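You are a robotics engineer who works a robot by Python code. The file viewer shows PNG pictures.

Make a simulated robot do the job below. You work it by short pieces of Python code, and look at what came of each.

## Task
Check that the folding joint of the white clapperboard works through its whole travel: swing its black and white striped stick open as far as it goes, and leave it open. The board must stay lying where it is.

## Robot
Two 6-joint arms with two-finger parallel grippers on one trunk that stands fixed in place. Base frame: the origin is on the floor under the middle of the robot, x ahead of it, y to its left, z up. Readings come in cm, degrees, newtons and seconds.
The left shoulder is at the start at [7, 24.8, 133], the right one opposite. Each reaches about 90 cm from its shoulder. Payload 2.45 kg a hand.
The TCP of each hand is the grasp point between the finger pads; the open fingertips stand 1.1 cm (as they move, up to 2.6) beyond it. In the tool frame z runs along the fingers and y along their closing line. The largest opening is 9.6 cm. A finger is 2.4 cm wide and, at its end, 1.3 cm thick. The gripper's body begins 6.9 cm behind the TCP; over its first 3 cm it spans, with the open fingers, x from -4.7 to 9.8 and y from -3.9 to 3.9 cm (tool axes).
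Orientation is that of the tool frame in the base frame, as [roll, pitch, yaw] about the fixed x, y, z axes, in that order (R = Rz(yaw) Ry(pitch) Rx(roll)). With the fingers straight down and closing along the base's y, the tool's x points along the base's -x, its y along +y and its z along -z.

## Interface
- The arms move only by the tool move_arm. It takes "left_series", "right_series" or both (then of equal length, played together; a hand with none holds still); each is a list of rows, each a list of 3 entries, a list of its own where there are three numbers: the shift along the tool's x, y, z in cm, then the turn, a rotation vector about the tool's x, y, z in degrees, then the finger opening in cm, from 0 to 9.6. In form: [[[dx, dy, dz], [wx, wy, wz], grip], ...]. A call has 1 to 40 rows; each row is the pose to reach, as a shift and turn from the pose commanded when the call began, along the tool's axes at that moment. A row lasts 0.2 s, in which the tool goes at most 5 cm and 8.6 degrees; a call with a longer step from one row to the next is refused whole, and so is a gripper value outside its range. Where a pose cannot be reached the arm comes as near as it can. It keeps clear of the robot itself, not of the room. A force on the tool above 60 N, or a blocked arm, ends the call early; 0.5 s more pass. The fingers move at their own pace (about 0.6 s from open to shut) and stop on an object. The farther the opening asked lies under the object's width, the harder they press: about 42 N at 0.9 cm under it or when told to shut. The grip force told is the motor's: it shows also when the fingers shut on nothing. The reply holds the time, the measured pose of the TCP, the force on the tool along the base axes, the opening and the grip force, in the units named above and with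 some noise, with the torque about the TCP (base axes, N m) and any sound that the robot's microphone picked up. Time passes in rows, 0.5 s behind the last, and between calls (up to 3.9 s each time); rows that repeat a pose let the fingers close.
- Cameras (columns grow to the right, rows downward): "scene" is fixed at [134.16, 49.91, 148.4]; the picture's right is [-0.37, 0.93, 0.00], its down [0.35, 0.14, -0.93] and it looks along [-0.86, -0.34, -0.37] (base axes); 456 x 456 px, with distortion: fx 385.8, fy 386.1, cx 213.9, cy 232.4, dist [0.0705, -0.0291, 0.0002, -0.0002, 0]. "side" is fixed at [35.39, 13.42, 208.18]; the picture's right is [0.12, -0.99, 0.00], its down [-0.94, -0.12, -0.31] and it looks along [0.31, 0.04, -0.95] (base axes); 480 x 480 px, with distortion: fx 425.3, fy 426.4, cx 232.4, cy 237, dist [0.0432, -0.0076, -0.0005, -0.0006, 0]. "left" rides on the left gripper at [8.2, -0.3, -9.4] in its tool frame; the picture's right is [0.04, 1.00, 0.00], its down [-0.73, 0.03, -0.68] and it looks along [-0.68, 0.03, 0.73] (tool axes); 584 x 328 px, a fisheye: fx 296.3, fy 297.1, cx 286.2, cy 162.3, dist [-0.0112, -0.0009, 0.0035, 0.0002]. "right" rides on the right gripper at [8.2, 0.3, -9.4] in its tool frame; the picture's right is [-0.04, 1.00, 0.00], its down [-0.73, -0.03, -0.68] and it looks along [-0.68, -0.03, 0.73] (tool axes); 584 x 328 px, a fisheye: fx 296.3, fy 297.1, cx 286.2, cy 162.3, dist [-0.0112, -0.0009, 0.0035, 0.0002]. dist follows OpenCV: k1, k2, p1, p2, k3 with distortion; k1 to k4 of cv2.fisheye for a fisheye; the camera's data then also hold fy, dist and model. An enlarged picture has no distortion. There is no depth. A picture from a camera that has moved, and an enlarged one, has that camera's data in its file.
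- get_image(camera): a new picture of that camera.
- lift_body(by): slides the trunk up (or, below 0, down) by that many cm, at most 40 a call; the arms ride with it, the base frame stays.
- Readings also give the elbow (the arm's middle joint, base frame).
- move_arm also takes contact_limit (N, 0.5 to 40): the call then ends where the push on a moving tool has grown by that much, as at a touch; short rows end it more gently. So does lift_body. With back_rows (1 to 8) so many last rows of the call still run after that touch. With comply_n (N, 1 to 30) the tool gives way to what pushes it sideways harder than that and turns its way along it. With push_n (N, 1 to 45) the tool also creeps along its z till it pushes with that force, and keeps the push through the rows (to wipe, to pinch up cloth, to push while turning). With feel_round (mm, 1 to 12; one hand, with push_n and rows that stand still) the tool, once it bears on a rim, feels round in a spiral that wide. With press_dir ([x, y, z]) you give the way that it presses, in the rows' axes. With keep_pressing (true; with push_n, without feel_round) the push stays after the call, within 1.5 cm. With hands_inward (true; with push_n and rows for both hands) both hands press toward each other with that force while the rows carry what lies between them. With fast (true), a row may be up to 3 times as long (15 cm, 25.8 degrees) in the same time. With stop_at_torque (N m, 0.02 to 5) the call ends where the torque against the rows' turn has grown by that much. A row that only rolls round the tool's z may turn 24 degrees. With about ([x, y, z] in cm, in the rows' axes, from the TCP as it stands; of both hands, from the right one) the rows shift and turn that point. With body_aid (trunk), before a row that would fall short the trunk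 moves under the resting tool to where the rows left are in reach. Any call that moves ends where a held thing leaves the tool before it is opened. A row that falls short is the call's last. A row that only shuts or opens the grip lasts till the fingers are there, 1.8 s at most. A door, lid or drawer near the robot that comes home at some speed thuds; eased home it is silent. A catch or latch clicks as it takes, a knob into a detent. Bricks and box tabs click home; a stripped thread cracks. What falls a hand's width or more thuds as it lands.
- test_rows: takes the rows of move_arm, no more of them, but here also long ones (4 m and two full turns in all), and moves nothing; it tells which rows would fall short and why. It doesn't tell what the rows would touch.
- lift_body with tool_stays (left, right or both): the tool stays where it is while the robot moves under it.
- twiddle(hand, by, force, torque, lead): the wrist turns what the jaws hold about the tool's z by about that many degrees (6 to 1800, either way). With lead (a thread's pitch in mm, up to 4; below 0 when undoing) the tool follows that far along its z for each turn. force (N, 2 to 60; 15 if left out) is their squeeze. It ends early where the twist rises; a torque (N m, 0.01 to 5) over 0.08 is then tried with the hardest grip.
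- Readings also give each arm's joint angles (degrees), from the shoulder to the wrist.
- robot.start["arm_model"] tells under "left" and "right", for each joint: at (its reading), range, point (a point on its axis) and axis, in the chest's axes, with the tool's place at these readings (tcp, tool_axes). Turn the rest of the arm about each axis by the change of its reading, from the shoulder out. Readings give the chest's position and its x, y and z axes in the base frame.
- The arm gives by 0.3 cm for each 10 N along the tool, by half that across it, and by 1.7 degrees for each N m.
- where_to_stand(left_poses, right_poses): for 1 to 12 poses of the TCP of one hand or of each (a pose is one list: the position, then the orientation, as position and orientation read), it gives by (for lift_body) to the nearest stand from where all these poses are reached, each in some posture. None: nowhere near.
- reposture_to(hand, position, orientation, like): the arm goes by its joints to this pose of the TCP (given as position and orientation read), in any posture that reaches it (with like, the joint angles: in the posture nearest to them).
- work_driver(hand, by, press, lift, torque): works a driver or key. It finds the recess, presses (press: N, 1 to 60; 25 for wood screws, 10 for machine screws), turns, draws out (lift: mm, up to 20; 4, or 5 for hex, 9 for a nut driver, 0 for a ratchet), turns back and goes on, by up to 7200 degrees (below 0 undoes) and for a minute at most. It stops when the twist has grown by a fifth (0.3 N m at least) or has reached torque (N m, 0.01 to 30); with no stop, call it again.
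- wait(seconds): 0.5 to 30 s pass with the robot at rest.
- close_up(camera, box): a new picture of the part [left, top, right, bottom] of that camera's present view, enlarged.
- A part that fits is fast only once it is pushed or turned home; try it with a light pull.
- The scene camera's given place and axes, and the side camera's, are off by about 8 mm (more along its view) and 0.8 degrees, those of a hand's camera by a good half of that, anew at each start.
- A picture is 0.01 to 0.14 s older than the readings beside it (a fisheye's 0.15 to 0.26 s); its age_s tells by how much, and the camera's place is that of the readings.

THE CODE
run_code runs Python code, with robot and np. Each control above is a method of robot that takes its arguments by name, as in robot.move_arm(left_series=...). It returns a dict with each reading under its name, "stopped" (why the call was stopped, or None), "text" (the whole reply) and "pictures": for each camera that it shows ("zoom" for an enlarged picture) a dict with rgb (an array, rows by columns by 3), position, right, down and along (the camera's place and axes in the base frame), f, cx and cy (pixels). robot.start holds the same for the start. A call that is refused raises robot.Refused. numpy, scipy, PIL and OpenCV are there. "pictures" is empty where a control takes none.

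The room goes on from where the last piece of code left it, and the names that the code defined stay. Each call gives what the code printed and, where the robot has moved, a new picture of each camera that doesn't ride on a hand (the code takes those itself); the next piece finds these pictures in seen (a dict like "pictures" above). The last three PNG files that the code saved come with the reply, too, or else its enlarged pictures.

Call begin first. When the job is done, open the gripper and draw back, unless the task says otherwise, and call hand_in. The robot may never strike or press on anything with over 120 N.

Request:
begin()

```text
The code runs in /workdir/runs/start0.
t: 0.0
left_position: [42.66, 48.66, 121.75]
left_orientation: [-179.9, 0.1, 180.0]
left_force: [0.2, -0.4, 0.1]
left_ft_torque: [-0.02, 0.01, 0.0]
left_grip_width: 9.6
left_grip_force: 0.1
left_joint angles: [170.5, 57.0, 0.0, 113.1, -62.7, -68.6, 20.7]
left_elbow: [13.27, 56.38, 152.65]
right_position: [67.97, -24.66, 118.8]
right_orientation: [-179.8, 0.0, 180.0]
right_force: [0.5, -0.1, 0.5]
right_ft_torque: [0.0, -0.03, 0.01]
right_grip_width: 9.6
right_grip_force: 0.0
right_joint angles: [126.5, 0.1, 0.0, 66.7, 0.0, -59.5, -0.1]
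right_elbow: [39.13, -24.8, 152.81]
trunk travel left (down, up): [-81.4, 2.6]
chest position: [0.52, 0.23, 132.96]
chest axes: [[1.0, 0.0, -0.0037], [0.0, 1.0, -0.0014], [0.0037, 0.0014, 1.0]]
at 0 s; pictures: scene, side
```

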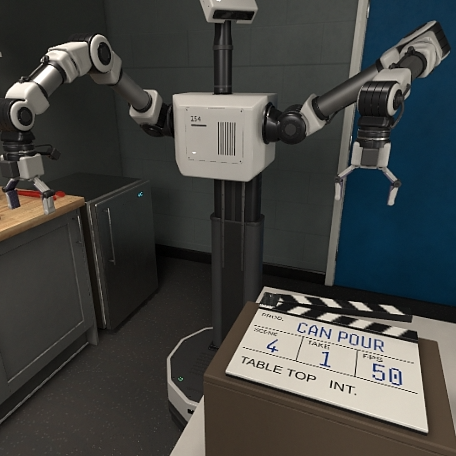

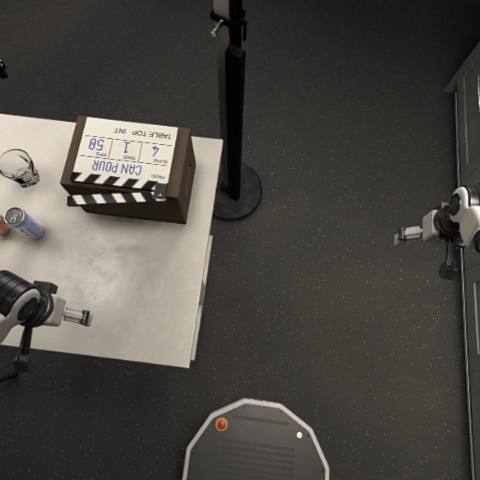

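```python
from PIL import Image
import cv2, json
print(robot.start.keys())
print(json.dumps(robot.start['arm_model'],default=lambda o:o.tolist()))
def save(p,name,scale=1):
    im=Image.fromarray(np.asarray(p['rgb']).astype(np.uint8))
    if scale!=1: im=im.resize((int(im.width*scale),int(im.height*scale)),Image.LANCZOS)
    im.save(name)
def info(p): return {k:v for k,v in p.items() if k!='rgb'}
r=robot.close_up(camera='side',box=[50,100,210,240]); zs=r['pictures']['zoom']; save(zs,'zs.png'); print(info(zs),zs['rgb'].shape)
r=robot.close_up(camera='scene',box=[200,260,456,456]); zc=r['pictures']['zoom']; save(zc,'zc.png'); print(info(zc),zc['rgb'].shape)
r=robot.get_image(camera='left'); pl=r['pictures']['left']; save(pl,'pl.png',2); print(info(pl))
```

```text
dict_keys(['stopped', 'text', 't', 'left_position', 'left_orientation', 'left_force', 'left_ft_torque', 'left_grip_width', 'left_grip_force', 'left_joint angles', 'left_elbow', 'right_position', 'right_orientation', 'right_force', 'right_ft_torque', 'right_grip_width', 'right_grip_force', 'right_joint angles', 'right_elbow', 'trunk travel left (down, up)', 'chest position', 'chest axes', 'pictures', 'arm_model'])
{"left": {"at": [170.47, 56.99, 0.0, 113.12, -62.7, -68.56, 20.72], "range": [[-66.0, 170.0], [-23.0, 147.0], [0.0, 0.0], [2.0, 144.0], [-164.0, 164.0], [-115.0, 115.0], [-172.0, 172.0]], "point": [[6.51, 17.4, 0.07], [6.51, 24.63, 0.08], [7.5, 34.08, 6.16], [12.88, 56.12, 19.83], [23.02, 55.23, 17.58], [41.5, 48.28, 9.95], [41.53, 48.29, 4.45]], "axis": [[0.0, -1.0, -0.0014], [-0.9868, -0.0002, 0.1619], [0.0, 0.0, 0.0], [-0.1358, 0.5459, -0.8268], [-0.8729, 0.3288, 0.3604], [-0.3542, -0.9352, -0.0047], [-0.0067, -0.0024, 1.0]], "slides": [false, false, false, false, false, false, false], "tcp": [41.64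, 48.33, -10.71], "tool_axes": [[-1.0, 0.0003, -0.0067], [0.0003, 1.0, 0.0024], [0.0067, 0.0024, -1.0]]}, "right": {"at": [126.5, 0.08, 0.0, 66.74, -0.03, -59.55, -0.05], "range": [[-66.0, 170.0], [-23.0, 147.0], [0.0, 0.0], [2.0, 144.0], [-164.0, 164.0], [-115.0, 115.0], [-172.0, 172.0]], "point": [[6.51, -17.78, 0.02], [6.51, -25.01, 0.01], [15.55, -25.04, 6.75], [38.49, -25.09, 19.99], [48.66, -25.1, 17.69], [66.98, -25.1, 7.1], [67.02, -25.09, 1.6]], "axis": [[0.0, -1.0, -0.0014], [0.5977, 0.0011, -0.8017], [0.0, 0.0, 0.0], [0.0011, 1.0, 0.0023], [0.8657, 0.0001, -0.5005], [-0.0008, -1.0, -0.0018], [0.0073, 0.0018, -1.0]], "slides": [false, false, false, false, false, false, false], "tcp": [67.13, -25.06, -13.56], "tool_axes": [[-1.0, 0.0, -0.0073], [-0.0001, 1.0, 0.0018], [0.0073, 0.0018, -1.0]]}}
{'position': array([ 35.39,  13.42, 208.18]), 'right': array([ 0.1242, -0.9923,  0.    ]), 'down': array([-0.944 , -0.1182, -0.3081]), 'along': array([ 0.3057,  0.0383, -0.9513]), 'f': 1286.9, 'cx': 547.2, 'cy': 441.1, 'age_s': 0.047} (480, 480, 3)
{'position': array([134.16,  49.91, 148.4 ]), 'right': array([-0.3701,  0.929 ,  0.    ]), 'down': array([ 0.3457,  0.1377, -0.9282]), 'along': array([-0.8623, -0.3435, -0.3721]), 'f': 701.8, 'cx': 25.2, 'cy': 23.7, 'age_s': 0.044} (456, 456, 3)
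{'position': array([ 34.51,  48.27, 131.23]), 'right': array([-3.960e-02,  9.992e-01, -9.000e-04]), 'down': array([0.7356, 0.0297, 0.6768]), 'along': array([ 0.6762,  0.0262, -0.7362]), 'f': 296.3, 'cx': 286.2, 'cy': 162.3, 'fy': 297.1, 'dist': array([-0.0112, -0.0009,  0.0035,  0.0002]), 'model': 'fisheye', 'age_s': 0.185}
at 0 s; pictures: zs.png, zc.png, pl.png
```

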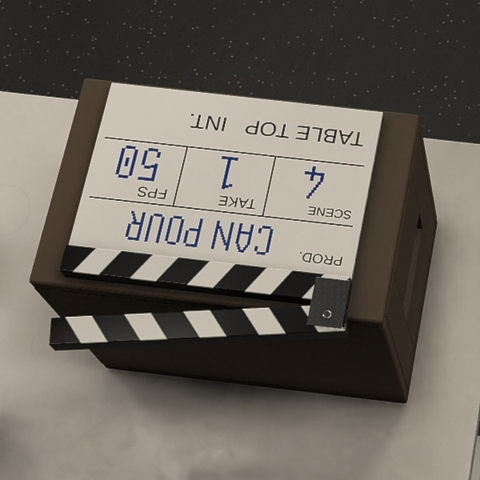

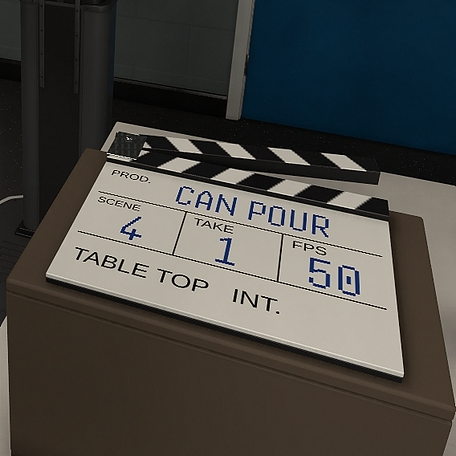

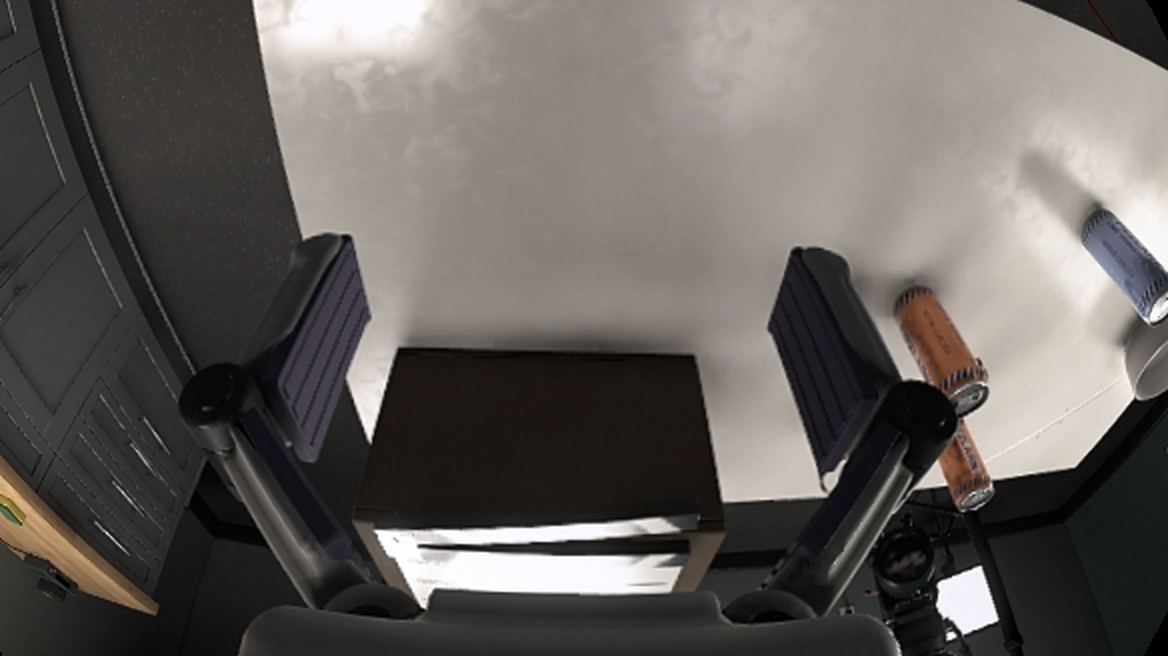

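```python
from scipy.spatial.transform import Rotation as Rot
def ray(p,u,v):
    f=p['f']; fy=p.get('fy',f)
    if 'dist' in p and p['dist'] is not None:
        K=np.array([[f,0,p['cx']],[0,fy,p['cy']],[0,0,1.]])
        pt=np.array([[[u,v]]],float)
        if p.get('model')=='fisheye': x,y=cv2.fisheye.undistortPoints(pt,K,np.array(p['dist'],float))[0,0]
        else: x,y=cv2.undistortPoints(pt,K,np.array(p['dist'],float))[0,0]
    else: x,y=(u-p['cx'])/f,(v-p['cy'])/fy
    d=x*np.array(p['right'])+y*np.array(p['down'])+np.array(p['along'])
    return np.array(p['position'],float),d/np.linalg.norm(d)
def proj(p,X):
    X=np.array(X,float)-np.array(p['position'])
    c=np.array([X@p['right'],X@p['down'],X@p['along']])
    f=p['f']; fy=p.get('fy',f)
    K=np.array([[f,0,p['cx']],[0,fy,p['cy']],[0,0,1.]])
    if 'dist' in p and p['dist'] is not None:
        if p.get('model')=='fisheye': return cv2.fisheye.projectPoints(c.reshape(1,1,3),np.zeros(3),np.zeros(3),K,np.array(p['dist'],float))[0].ravel()
        return cv2.projectPoints(c.reshape(1,1,3),np.zeros(3),np.zeros(3),K,np.array(p['dist'],float))[0].ravel()
    return (K@c/c[2])[:2]
def tri(*obs):
    A=np.zeros((3,3));b=np.zeros(3);rs=[]
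    for p,u,v in obs:
        o,d=ray(p,u,v);M=np.eye(3)-np.outer(d,d);A+=M;b+=M@o;rs.append((o,M))
    X=np.linalg.solve(A,b)
    return X.round(2),[round(float(np.linalg.norm(M@(X-o))),2) for o,M in rs]
def onz(p,u,v,z):
    o,d=ray(p,u,v); return (o+d*(z-o[2])/d[2]).round(2)
print('far L',tri((zs,110,83),(zc,403,376)))
print('far R',tri((zs,383,112),(zc,46,276)))
print('hinge',tri((zs,327,314),(zc,129,139)))
print('fixed stick end near',tri((zs,61,270),(zc,388,201)))
print('stick tip outer',tri((zs,50,343),(zc,377,160)))
print('stick tip inner',tri((zs,52,318),(zc,380,172)))
print('box near R',tri((zs,384,322),(zc,85,149)))
print('box far R',tri((zs,417,114),(zc,7,278)))
print('box near L',tri((zs,30,282),(zc,421,217)))
r=robot.close_up(camera='side',box=[60,160,180,220]); z1=r['pictures']['zoom']; save(z1,'z1.png',2)
r=robot.close_up(camera='scene',box=[245,275,305,335]); z2=r['pictures']['zoom']; save(z2,'z2.png',2)
r=robot.close_up(camera='scene',box=[365,290,435,360]); z3=r['pictures']['zoom']; save(z3,'z3.png',2)
```

```text
far L (array([ 94.57,  59.68, 110.88]), [0.33, 0.33])
far R (array([ 94.5 ,  35.47, 110.93]), [0.31, 0.31])
hinge (array([ 74.72,  36.79, 112.03]), [0.44, 0.44])
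fixed stick end near (array([ 76.17,  59.61, 111.7 ]), [0.66, 0.66])
stick tip outer (array([ 69.7 ,  59.01, 111.75]), [0.76, 0.76])
stick tip inner (array([ 71.83,  59.23, 111.83]), [0.65, 0.65])
box near R (array([ 75.3 ,  32.46, 110.24]), [0.47, 0.47])
box far R (array([ 95.08,  32.57, 110.27]), [0.25, 0.25])
box near L (array([ 75.38,  62.52, 110.3 ]), [0.61, 0.61])
at 0 s; pictures: z1.png, z2.png, z3.png
```

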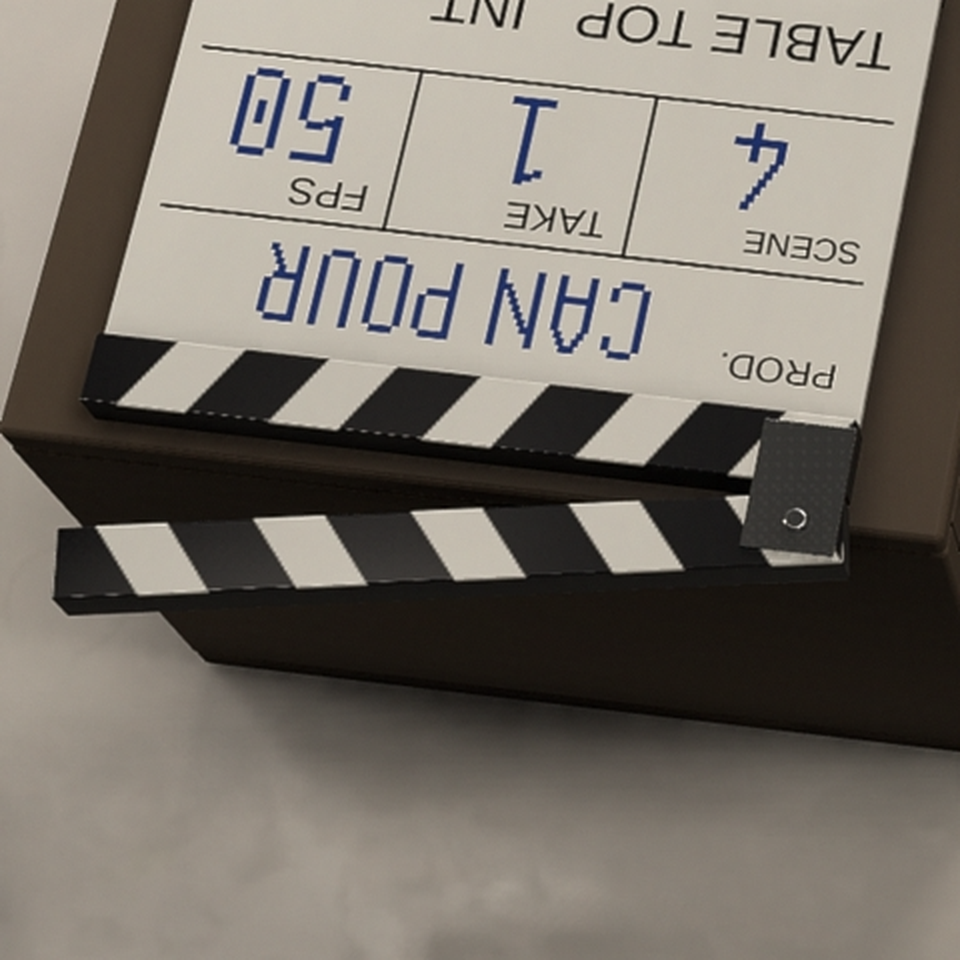

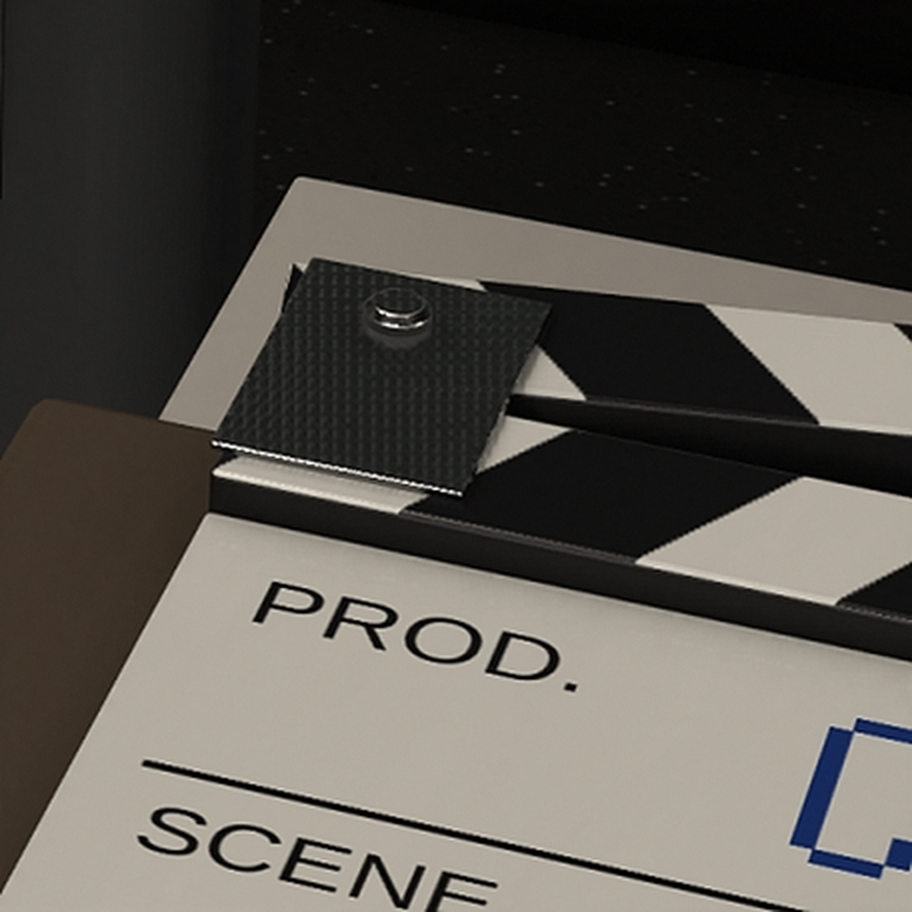

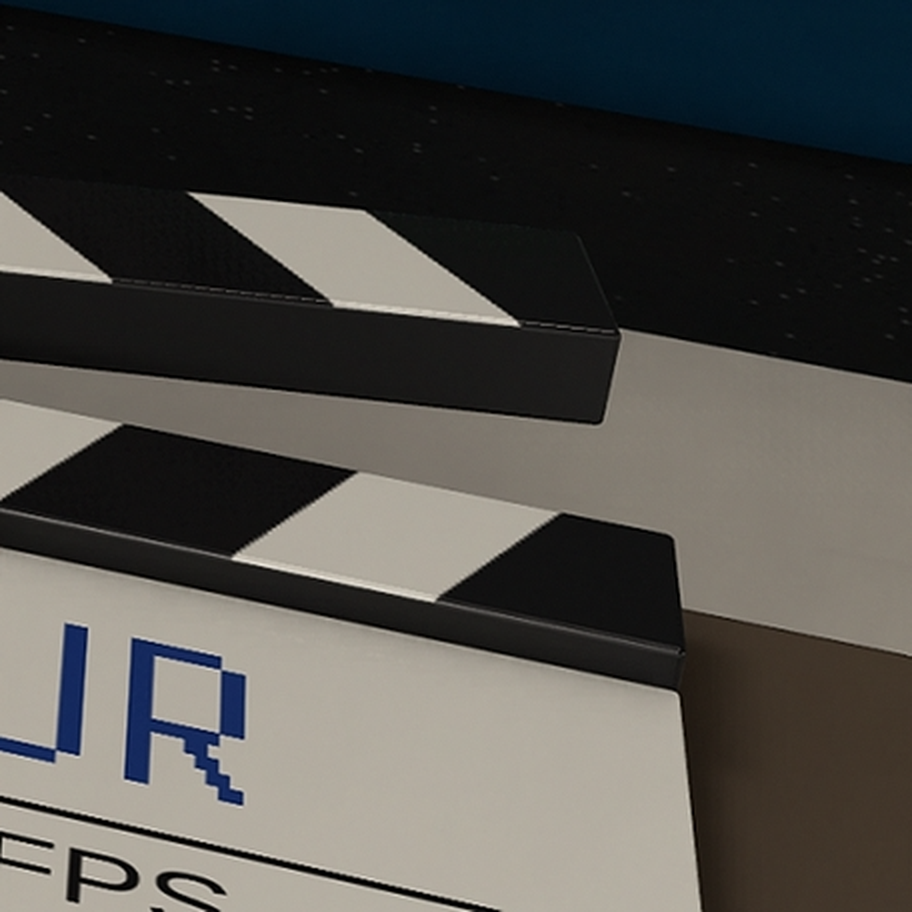

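```python
S=dict(robot.start)
def Rm(o): return Rot.from_euler('xyz',o,degrees=True)
def pose(h='left'): return np.array(S[h+'_position'],float),Rm(S[h+'_orientation'])
def upd(r):
    for k,v in r.items():
        if k!='pictures': S[k]=v
    return r
def rows_to(P,R,g,h='left',step=2.5,ang=5,base=None):
    p0,R0=base if base is not None else pose(h)
    d=R0.inv().apply(np.array(P,float)-p0); w=(R0.inv()*R).as_rotvec(degrees=True)
    n=int(max(1,np.ceil(np.linalg.norm(d)/step),np.ceil(np.linalg.norm(w)/ang)))
    return [[list(map(float,d*i/n)),list(map(float,w*i/n)),g] for i in range(1,n+1)]
def down(yaw): return Rm([180,0,yaw])
def eul(R): return [float(x) for x in R.as_euler('xyz',degrees=True)]
H=np.array([74.7,36.8,111.3])
def sdir(th): return np.array([-np.sin(np.radians(th)),np.cos(np.radians(th)),0])
for th in [11,20,30,60,90,135,180]:
    for d in [14,20]:
        P=H+d*sdir(th)+[0,0,0.8]
        rows=rows_to(P,down(90+th),5,step=500,ang=500)
        r=robot.test_rows(left_series=rows)
        print(th,d,P.round(1),r['text'][:300].replace('\n',' | '))
# right hand on the board?
for P in ([78,37,112.5],[80,38,112]):
    z=np.array(P)-[7,-24.8,125.]; z/=np.linalg.norm(z); y=np.cross([0,0,1],z); y/=np.linalg.norm(y); x=np.cross(y,z)
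    print(robot.where_to_stand(right_poses=[list(map(float,P))+eul(Rot.from_matrix(np.c_[x,y,z]))])['text'])
```

```text
11 14 [ 72.   50.5 112.1] left hand would fall short: row 1 (row 1: the arm is stretched; short by 0.6 cm and 1.0 degrees; no clear posture reaches the last pose from here; it does with the tool turned by [25.0, -17.0, 0.0] degrees about the base axes; with body_aid the robot looks for a place from which the rows are in reac
11 20 [ 70.9  56.4 112.1] left hand would fall short: row 1 (row 1: the arm is stretched; short by 2.1 cm and 5.0 degrees; no clear posture reaches the last pose from here; it does with the tool turned by [25.0, -17.0, 0.0] degrees about the base axes; with body_aid the robot looks for a place from which the rows are in reac
20 14 [ 69.9  50.  112.1] every row is in reach
20 20 [ 67.9  55.6 112.1] every row is in reach
30 14 [ 67.7  48.9 112.1] every row is in reach
30 20 [ 64.7  54.1 112.1] every row is in reach
60 14 [ 62.6  43.8 112.1] every row is in reach
60 20 [ 57.4  46.8 112.1] every row is in reach
90 14 [ 60.7  36.8 112.1] every row is in reach
90 20 [ 54.7  36.8 112.1] every row is in reach
135 14 [ 64.8  26.9 112.1] every row is in reach
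135 20 [ 60.6  22.7 112.1] every row is in reach
180 14 [ 74.7  22.8 112.1] every row is in reach
180 20 [ 74.7  16.8 112.1] every row is in reach
by: None
by: None
at 0 s; pictures: scene, side
```

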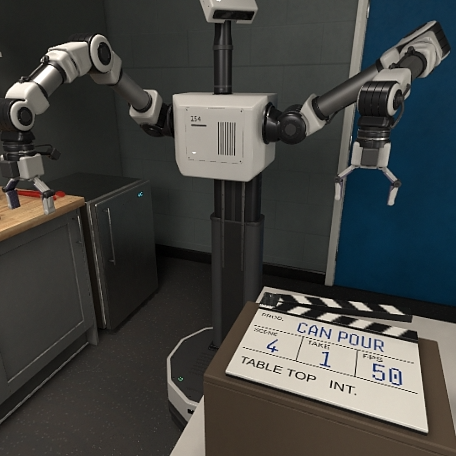

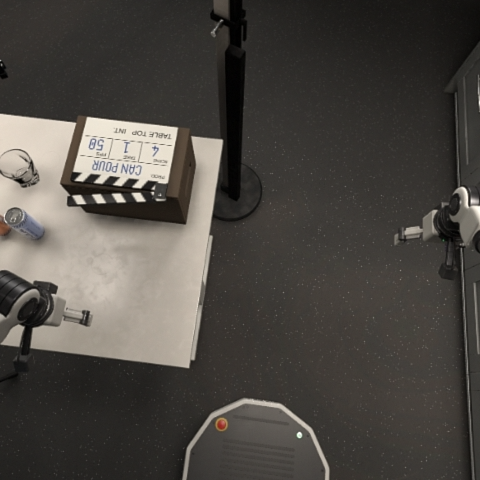

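```python
BOXS=[70,105,190,225]; BOXC=[215,250,440,456]
ref_s=robot.close_up(camera='side',box=BOXS)['pictures']['zoom']
ref_c=robot.close_up(camera='scene',box=BOXC)['pictures']['zoom']
def show(r):
    print('t',r['t'],'stop',r['stopped'],'P',r['left_position'],'O',r['left_orientation'],'F',r['left_force'],'T',r['left_ft_torque'],'g',r['left_grip_width'],r['left_grip_force'],'J',r['left_joint angles'])
    for l in r['text'].split('\n'):
        if 'sound' in l or 'short' in l or 'hear' in l: print('   ',l)
def go(P,R,g,**kw):
    step=kw.pop('step',2.5); ang=kw.pop('ang',5)
    r=upd(robot.move_arm(left_series=rows_to(P,R,g,step=step,ang=ang),**kw)); show(r); return r
def hand():
    upd(robot.wait(seconds=0.5)); return robot.get_image(camera='left')['pictures']['left']
r=go([64,45,121],down(180),9.6); print(r['text'])
h1=hand(); save(h1,'h1.png',2); print(info(h1))
```

```text
t 3.0 stop None P [63.68, 45.01, 121.07] O [-179.8, 0.0, 180.0] F [0.0, -0.4, 1.1] T [0.01, 0.03, -0.03] g 9.6 0.0 J [132.4, 22.9, 0.0, 69.0, -17.2, -62.0, -9.1]
t: 3.0
left_position: [63.68, 45.01, 121.07]
left_orientation: [-179.8, 0.0, 180.0]
left_force: [0.0, -0.4, 1.1]
left_ft_torque: [0.01, 0.03, -0.03]
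left_grip_width: 9.6
left_grip_force: 0.0
left_joint angles: [132.4, 22.9, 0.0, 69.0, -17.2, -62.0, -9.1]
left_elbow: [34.63, 39.32, 154.01]
right_position: [67.93, -24.68, 118.78]
right_orientation: [-179.8, -0.1, 180.0]
right_force: [-0.4, 0.3, 0.3]
right_ft_torque: [-0.03, 0.01, -0.01]
right_grip_width: 9.6
right_grip_force: 0.1
right_joint angles: [126.8, 0.0, 0.0, 67.2, -0.1, -59.3, 0.0]
right_elbow: [39.06, -24.54, 153.03]
left joints allow a turn about the tool's z of: [160.0, -180.0]
trunk travel left (down, up): [-81.4, 2.6]
chest position: [0.51, 0.1, 132.9]
chest axes: [[1.0, -0.0001, -0.0047], [0.0001, 1.0, -0.0008], [0.0047, 0.0008, 1.0]]
{'position': array([ 55.6 ,  44.62, 130.44]), 'right': array([-4.150e-02,  9.991e-01,  2.000e-04]), 'down': array([0.7345, 0.0304, 0.6779]), 'along': array([ 0.6773,  0.0283, -0.7352]), 'f': 296.3, 'cx': 286.2, 'cy': 162.3, 'fy': 297.1, 'dist': array([-0.0112, -0.0009,  0.0035,  0.0002]), 'model': 'fisheye', 'age_s': 0.188}
at 4 s; pictures: scene, side, h1.png
```

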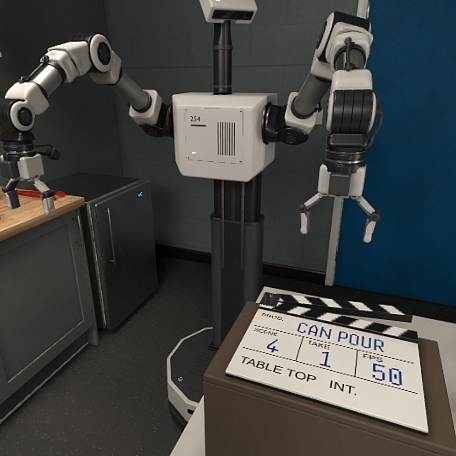

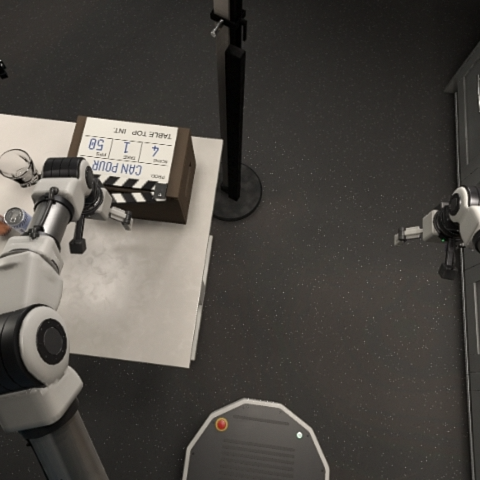

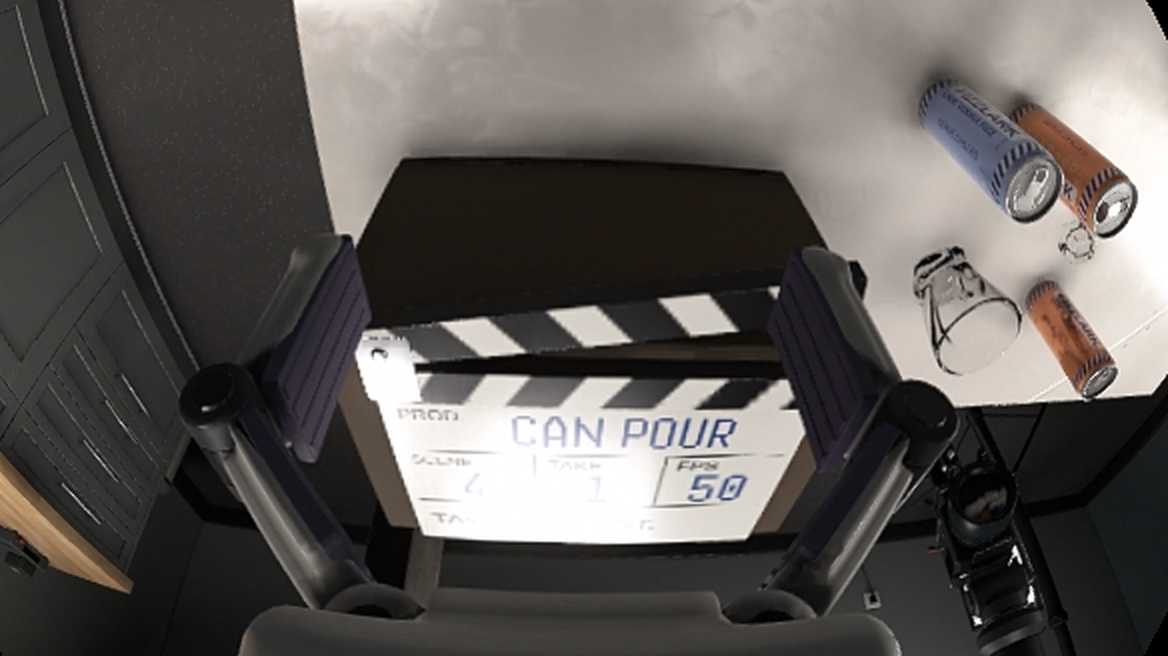

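```python
def hz(box): return robot.close_up(camera='left',box=box)['pictures']['zoom']
a1=hz([160,120,430,290]); save(a1,'a1.png',2); print(info(a1),a1['rgb'].shape)
go([67,49,119],down(110),9.6)
h2=hand(); save(h2,'h2.png',2)
a2=hz([180,80,440,300]); save(a2,'a2.png',2); print(info(a2))
```

```text
{'position': array([ 55.6 ,  44.62, 130.44]), 'right': array([-4.150e-02,  9.991e-01,  2.000e-04]), 'down': array([0.7345, 0.0304, 0.6779]), 'along': array([ 0.6773,  0.0283, -0.7352]), 'f': 551.1, 'cx': 269.4, 'cy': 195.7, 'age_s': 0.188} (584, 584, 3)
t 7.5 stop None P [67.04, 48.84, 119.08] O [-179.9, -0.2, 110.1] F [1.0, 0.3, -0.2] T [0.04, 0.0, 0.01] g 9.6 0.1 J [122.5, 23.9, 0.0, 52.4, -13.7, -68.2, -85.3]
{'position': array([ 64.15,  56.43, 128.44]), 'right': array([ 0.9243,  0.3817, -0.0032]), 'down': array([ 0.2834, -0.6803,  0.6759]), 'along': array([ 0.2558, -0.6256, -0.737 ]), 'f': 563.9, 'cx': 229.8, 'cy': 222.8, 'age_s': 0.161}
at 8 s; pictures: scene, side, a1.png, h2.png, a2.png
```

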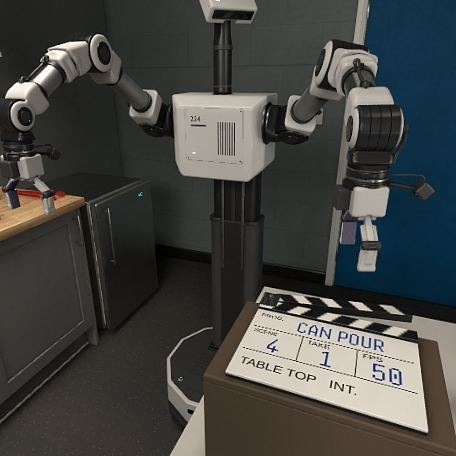

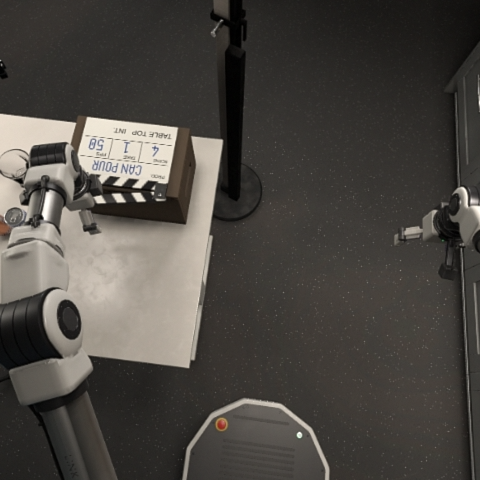

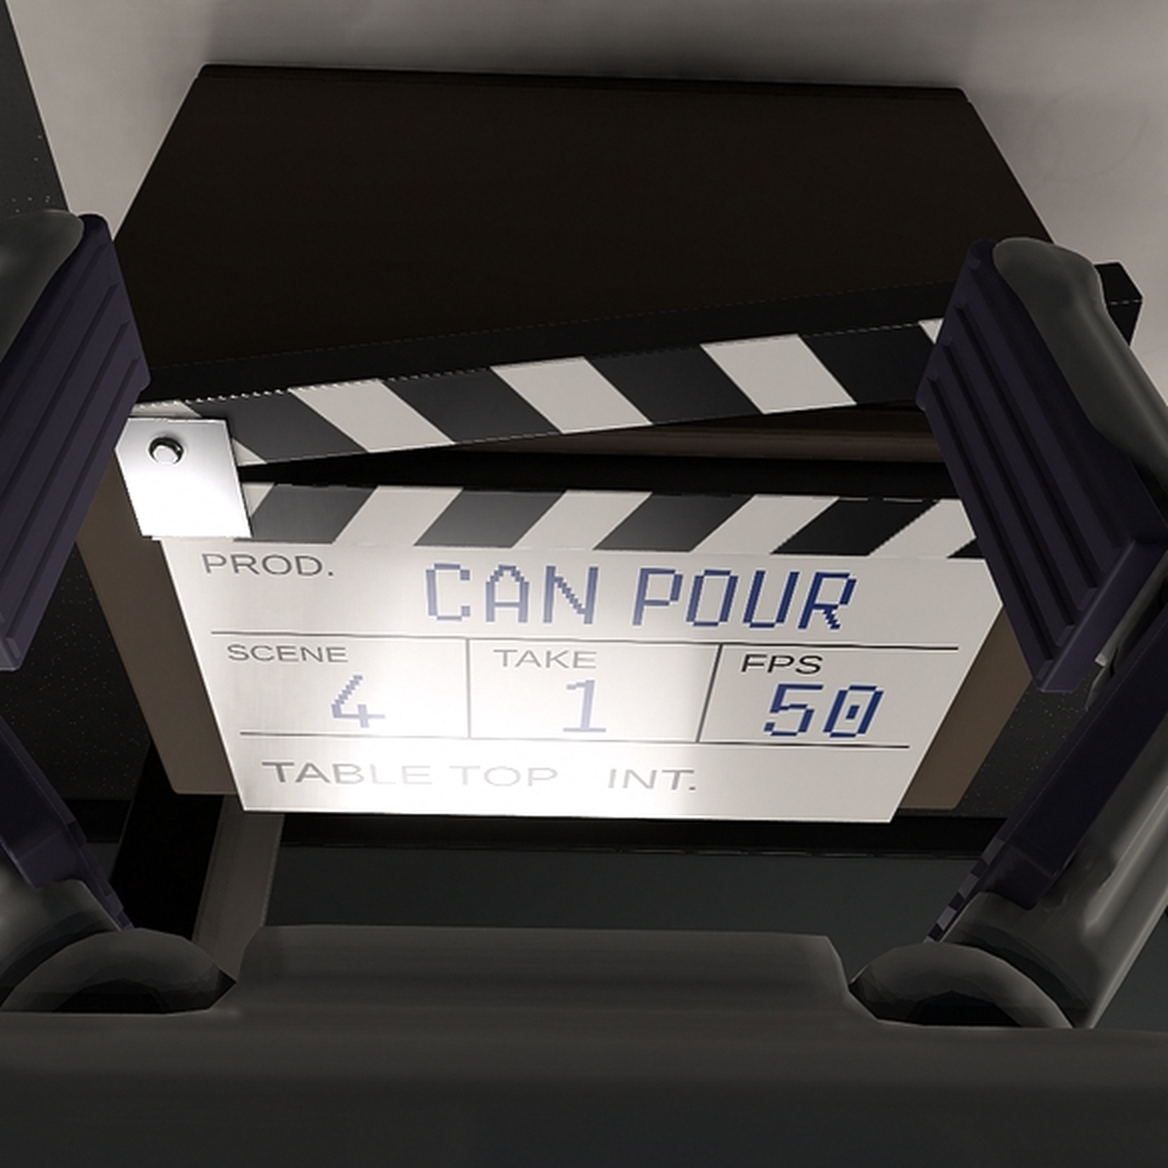

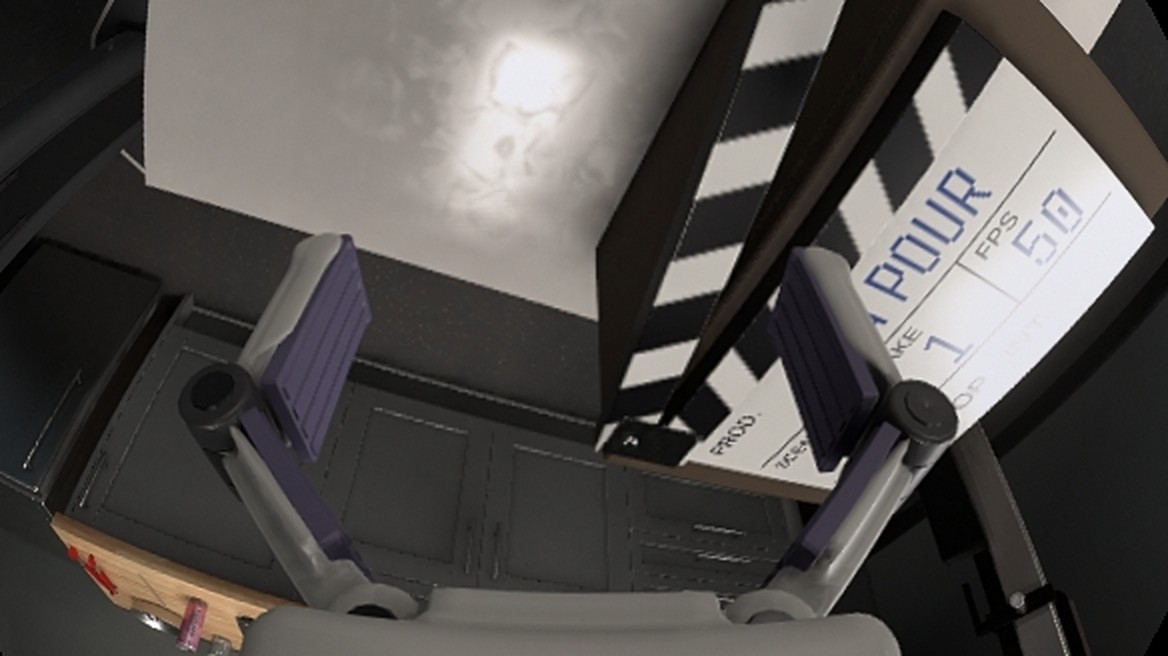

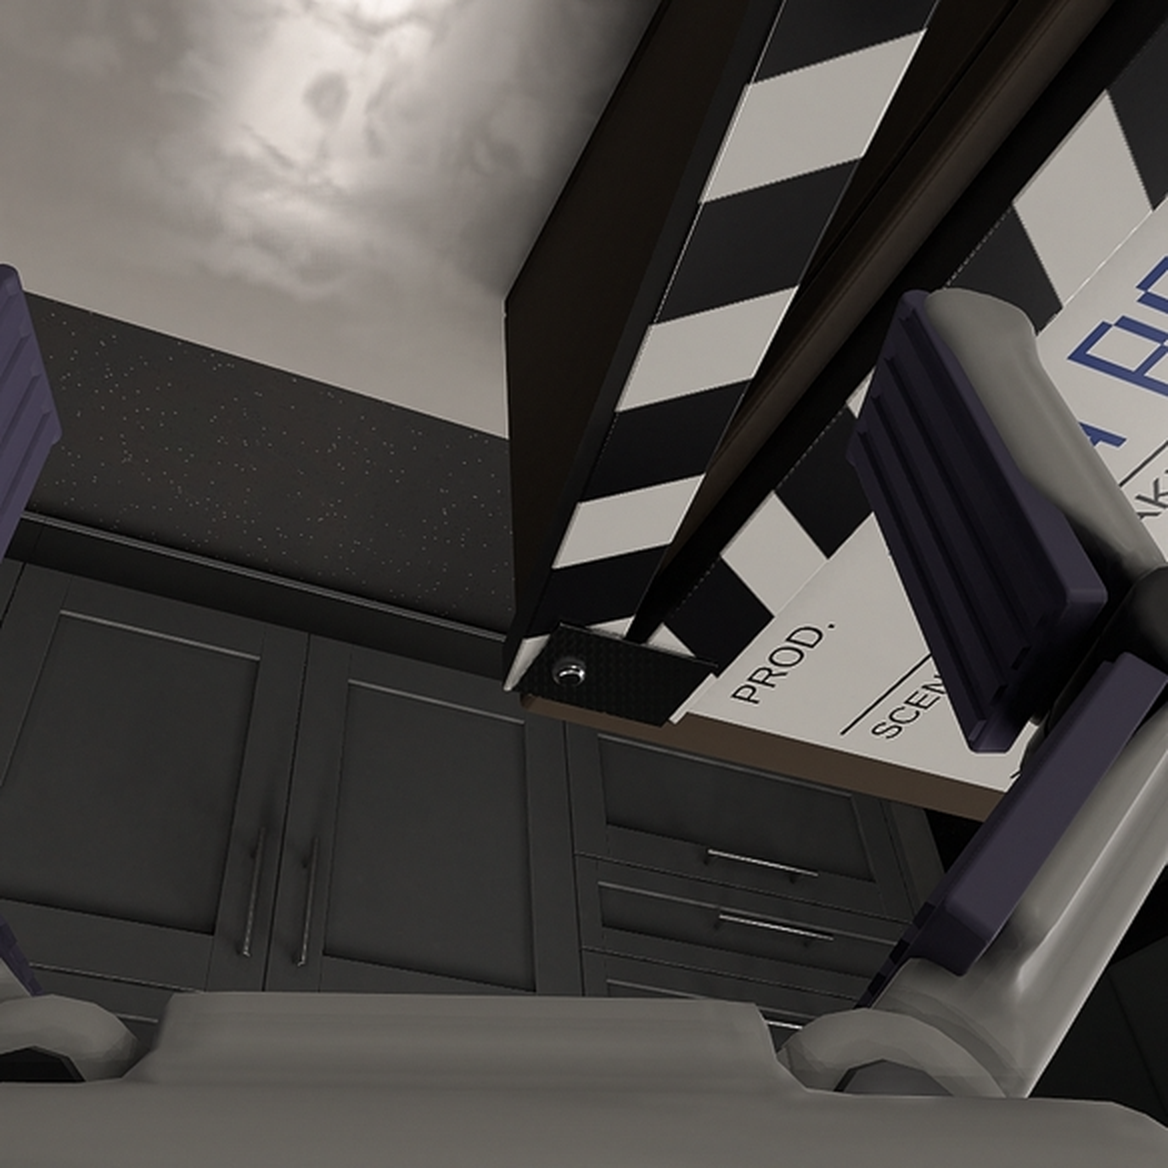

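```python
go([67,40,117],down(180),9.6)
h3=hand(); a3=hz([180,60,440,300]); save(a3,'a3.png',2)
go([68,36,119],down(235),9.6)
h4=hand(); a4=hz([150,40,430,300]); save(a4,'a4.png',2)
```

```text
t 11.3 stop None P [66.88, 40.12, 116.86] O [179.8, -0.1, 179.7] F [-0.5, -0.3, -0.4] T [-0.03, -0.01, 0.0] g 9.6 0.1 J [125.1, 16.4, 0.0, 65.0, -11.2, -59.2, -7.9]
t 14.6 stop None P [68.2, 35.83, 119.14] O [179.7, 0.3, -124.8] F [-0.2, -0.1, 0.1] T [0.01, 0.0, -0.01] g 9.6 0.0 J [125.7, 11.6, 0.0, 63.1, -7.9, -62.0, 49.4]
at 15 s; pictures: scene, side, a3.png, a4.png
```

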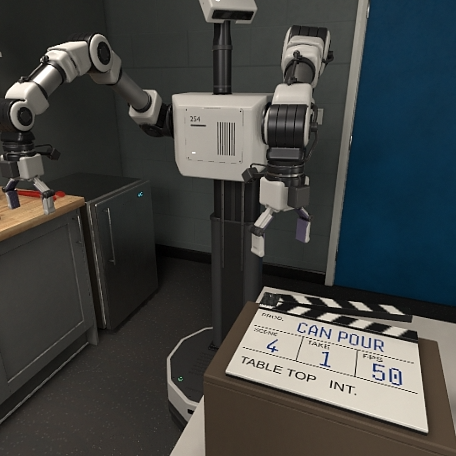

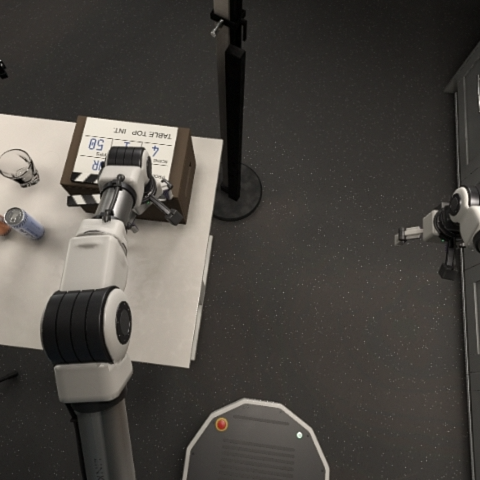

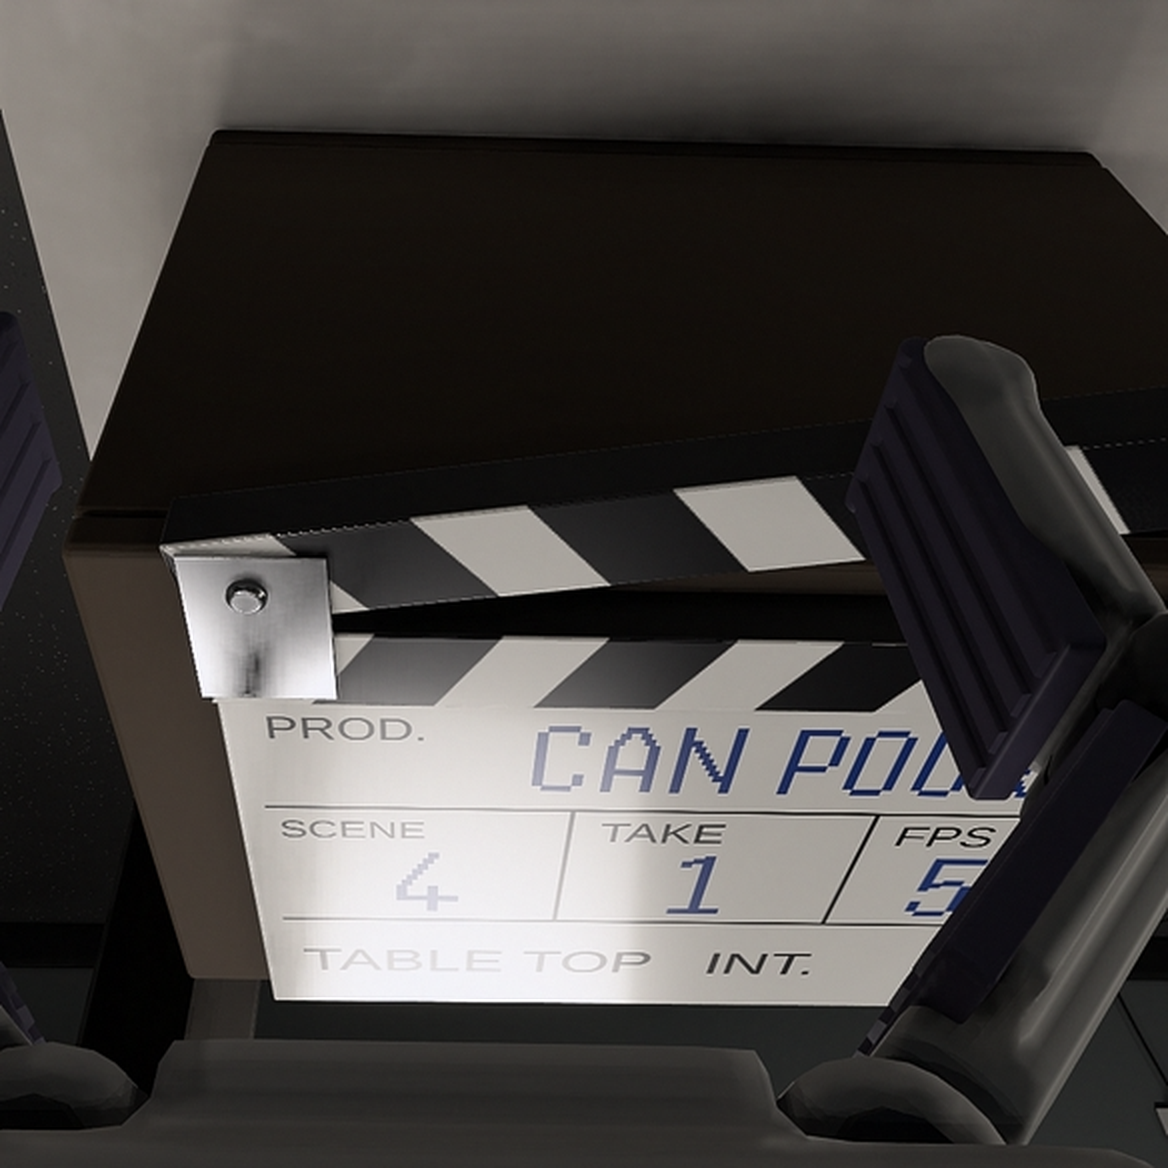

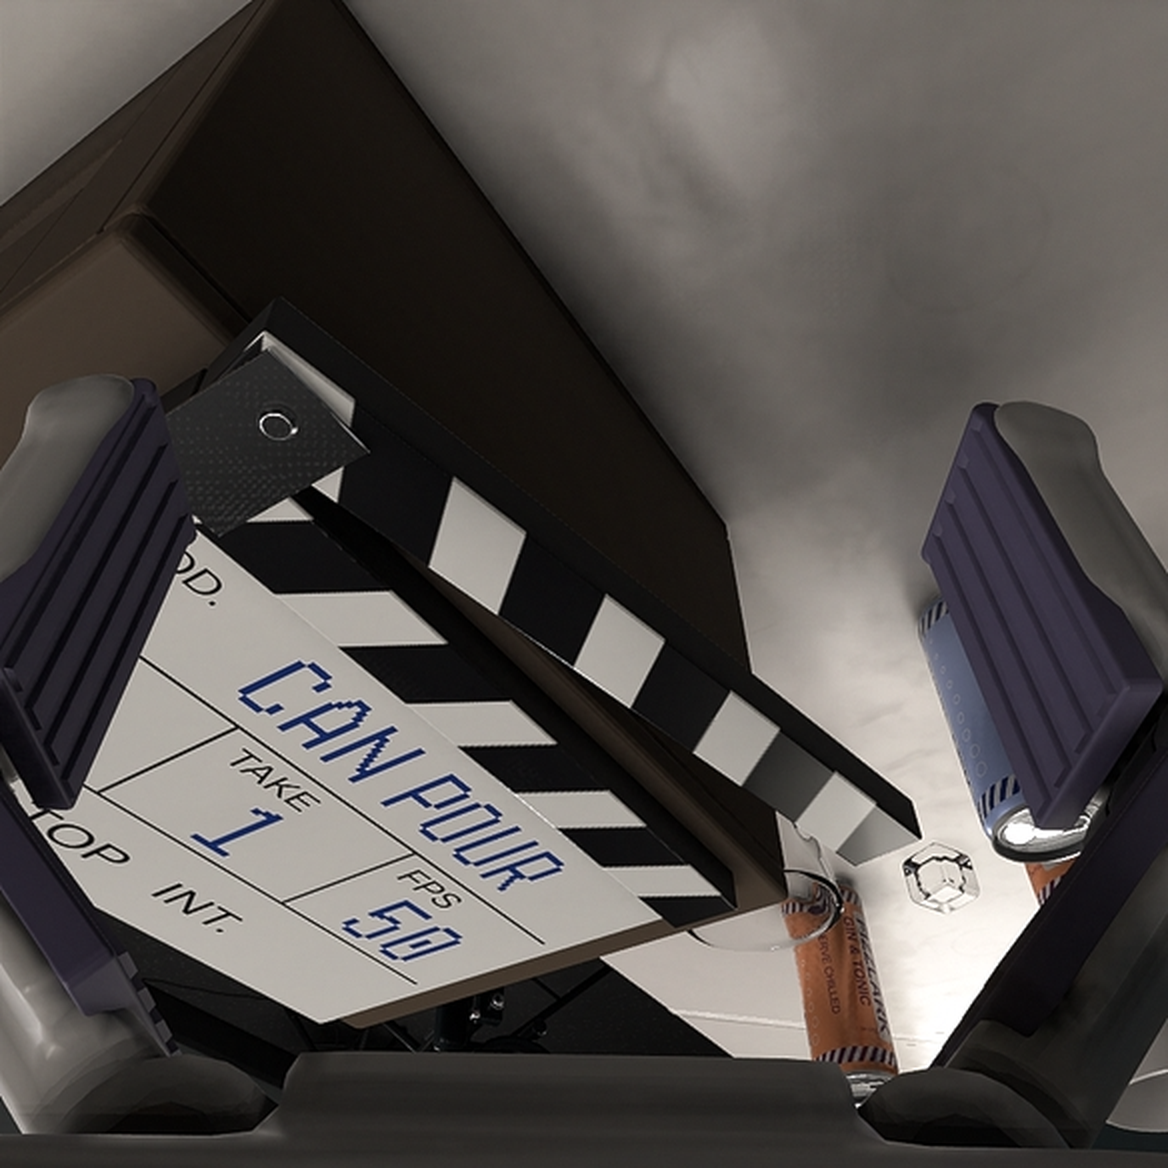

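```python
from scipy.optimize import least_squares
obs={
'a1':dict(h=(166,452),w1on=(288,390),w1of=(381,380),w1in=(368,454),w1if=(456,443),w2on=(491,368),w2of=(583,357),w2in=(560,433),w2if=(650,424),w3on=(701,345),w3of=(794,334),w3in=(763,414),w3if=(856,403),w4on=(919,322),fR=(244,810),fL=(890,822),j1=(468,639),j2=(722,645),j3=(470,737),j4=(699,741),to=(1142,298)),
'a2':dict(h=(569,674),w1on=(553,568),w1of=(580,504),w1in=(671,543),w1if=(704,475),w2on=(615,412),w2of=(649,326),w2in=(752,378),w2if=(797,287),w3on=(701,204),w3of=(748,85),w3in=(863,156),w3if=(924,31)),
'a3':dict(h=(246,600),w1on=(411,520),w1of=(527,506),w1in=(497,596),w1if=(611,584),w2on=(674,490),w2of=(796,476),w2in=(749,571),w2if=(866,559),j1=(572,812),j2=(877,816),j3=(555,919),j4=(825,922),fR=(275,999)),
'a4':dict(h=(277,425),w1on=(454,477),w1of=(526,532),w1in=(429,565),w1if=(499,613),w2on=(605,594),w2of=(664,640),w2in=(574,666),w2if=(631,708),w3on=(732,691),w3of=(780,729),w3in=(694,751),w3if=(741,785),w4on=(836,772),j1=(237,727),j2=(405,853),j3=(102,791),j4=(283,903),fL=(322,1022),to=(921,838))}
cams=dict(a1=a1,a2=a2,a3=a3,a4=a4)
names=sorted({k for o in obs.values() for k in o})
def corr(p,c):
    q=dict(p); M=np.c_[p['right'],p['down'],p['along']]
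    q['position']=np.array(p['position'])+M@c[:3]
    M2=M@Rot.from_rotvec(c[3:6],degrees=True).as_matrix()
    q['right'],q['down'],q['along']=M2.T
    return q
X0=np.array([tri(*[(cams[c],o[n][0]/2-.25,o[n][1]/2-.25) for c,o in obs.items() if n in o])[0] for n in names])
def res(x):
    c=x[:6]; e=x[6:30].reshape(4,6); X=x[30:].reshape(-1,3); out=[]
    for i,(cn,o) in enumerate(obs.items()):
        q=corr(cams[cn],c+e[i])
        for n,uv in o.items(): out+=list((proj(q,X[names.index(n)])-(np.array(uv)/2-.25))/0.7)
    out+=list(c[:3]/0.4)+list(c[3:]/0.45)+list((e[:,:3]/0.03).ravel())+list((e[:,3:]/0.06).ravel())
    return np.array(out)
sol=least_squares(res,np.r_[np.zeros(30),X0.ravel()])
CC=sol.x[:6]; print(CC.round(2),np.sqrt(np.mean(sol.fun**2)))
PT=dict(zip(names,sol.x[30:].reshape(-1,3)))
for n,x0 in zip(names,X0): print(n,PT[n].round(2),x0)
# fingertips check
p0,R0=pose()
q=corr(a4,CC)
for uv in [(150,380),(196,535),(985,404),(921,555)]:
    o,d=ray(q,uv[0]/2,uv[1]/2); o=R0.inv().apply(o-p0); d=R0.inv().apply(d)
    y=4.8*np.sign(d[1]); print((o+d*(y-o[1])/d[1]).round(2))
```

```text
[-0.1   0.14  0.13 -0.01  0.01 -0.37] 0.5398130979718663
fL [ 94.4   59.11 111.26] [ 94.95  59.44 110.87]
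fR [ 94.92  35.35 111.2 ] [ 94.55  35.41 111.25]
h [ 75.26  36.31 111.99] [ 75.29  36.31 111.74]
j1 [ 83.66  43.51 111.26] [ 83.89  43.61 110.95]
j2 [ 84.09  51.31 110.94] [ 84.35  51.52 110.67]
j3 [ 89.06  43.6  111.33] [ 89.4   43.67 111.01]
j4 [ 89.19  51.28 111.23] [ 89.54  51.47 110.95]
to [ 69.82  58.04 111.6 ] [ 69.85  58.39 111.36]
w1if [ 74.87  43.26 111.71] [ 74.91  43.35 111.5 ]
w1in [ 75.32  41.13 111.69] [ 75.37  41.19 111.47]
w1of [ 72.92  41.5  111.68] [ 72.94  41.58 111.46]
w1on [ 73.31  39.4  111.7 ] [ 73.33  39.45 111.46]
w2if [ 73.98  47.92 111.74] [ 74.02  48.06 111.56]
w2in [ 74.4  45.8 111.7] [ 74.44  45.92 111.51]
w2of [ 72.    46.13 111.7 ] [ 72.03  46.28 111.5 ]
w2on [ 72.41  44.05 111.7 ] [ 72.44  44.17 111.49]
w3if [ 73.09  52.56 111.72] [ 73.16  52.76 111.51]
w3in [ 73.51  50.49 111.71] [ 73.57  50.65 111.49]
w3of [ 71.14  50.78 111.68] [ 71.16  50.95 111.48]
w3on [ 71.52  48.72 111.72] [ 71.54  48.87 111.5 ]
w4on [ 70.63  53.39 111.7 ] [ 70.65  53.67 111.44]
[ 1.49 -4.8  -0.12]
[-0.86 -4.8   0.01]
[0.78 4.8  1.11]
[-1.91  4.8   1.27]
at 15 s; pictures: none, as the robot has not moved
```

```python
H=np.array([75.2,36.3,0.]); UP=np.array([0,0,1.])
def ndir(th): return np.array([np.cos(np.radians(th)),np.sin(np.radians(th)),0])
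def Rst(th,phi=0):
    x=sdir(th); z=np.sin(np.radians(phi))*ndir(th)-np.cos(np.radians(phi))*UP
    return Rot.from_matrix(np.c_[x,np.cross(z,x),z])
th0=10.8
R1=Rst(th0,15); P1=H+18.5*sdir(th0)-0.45*ndir(th0)+112.3*UP
zt=R1.apply([0,0,1])
print(P1,eul(R1))
for P in (P1-5*zt,P1):
    print(robot.test_rows(left_series=rows_to(P,R1,4.2,step=500,ang=500))['text'])
go([67,46,120],down(150),4.2)
go(P1-5*zt,R1,4.2)
h5=hand(); save(h5,'h5.png',2)
z5=robot.close_up(camera='scene',box=[320,230,440,350])['pictures']['zoom']; save(z5,'z5.png',2)
```

```text
[ 71.29141642  54.38799255 112.3       ] [165.00000000000003, 0.0, 100.8]
every row is in reach
every row is in reach
t 19.1 stop None P [67.04, 46.0, 119.92] O [-179.8, 0.4, 150.3] F [0.2, -0.9, 0.5] T [0.0, 0.0, 0.0] g 4.18 0.0 J [125.1, 21.8, 0.0, 56.8, -12.9, -66.4, -42.7]
t 21.8 stop None P [69.77, 54.24, 117.13] O [165.0, -0.2, 101.0] F [0.0, -0.2, -0.4] T [-0.01, 0.01, 0.0] g 4.18 0.1 J [122.8, 29.2, 0.0, 55.4, -14.8, -49.7, -98.0]
at 22 s; pictures: scene, side, h5.png, z5.png
```

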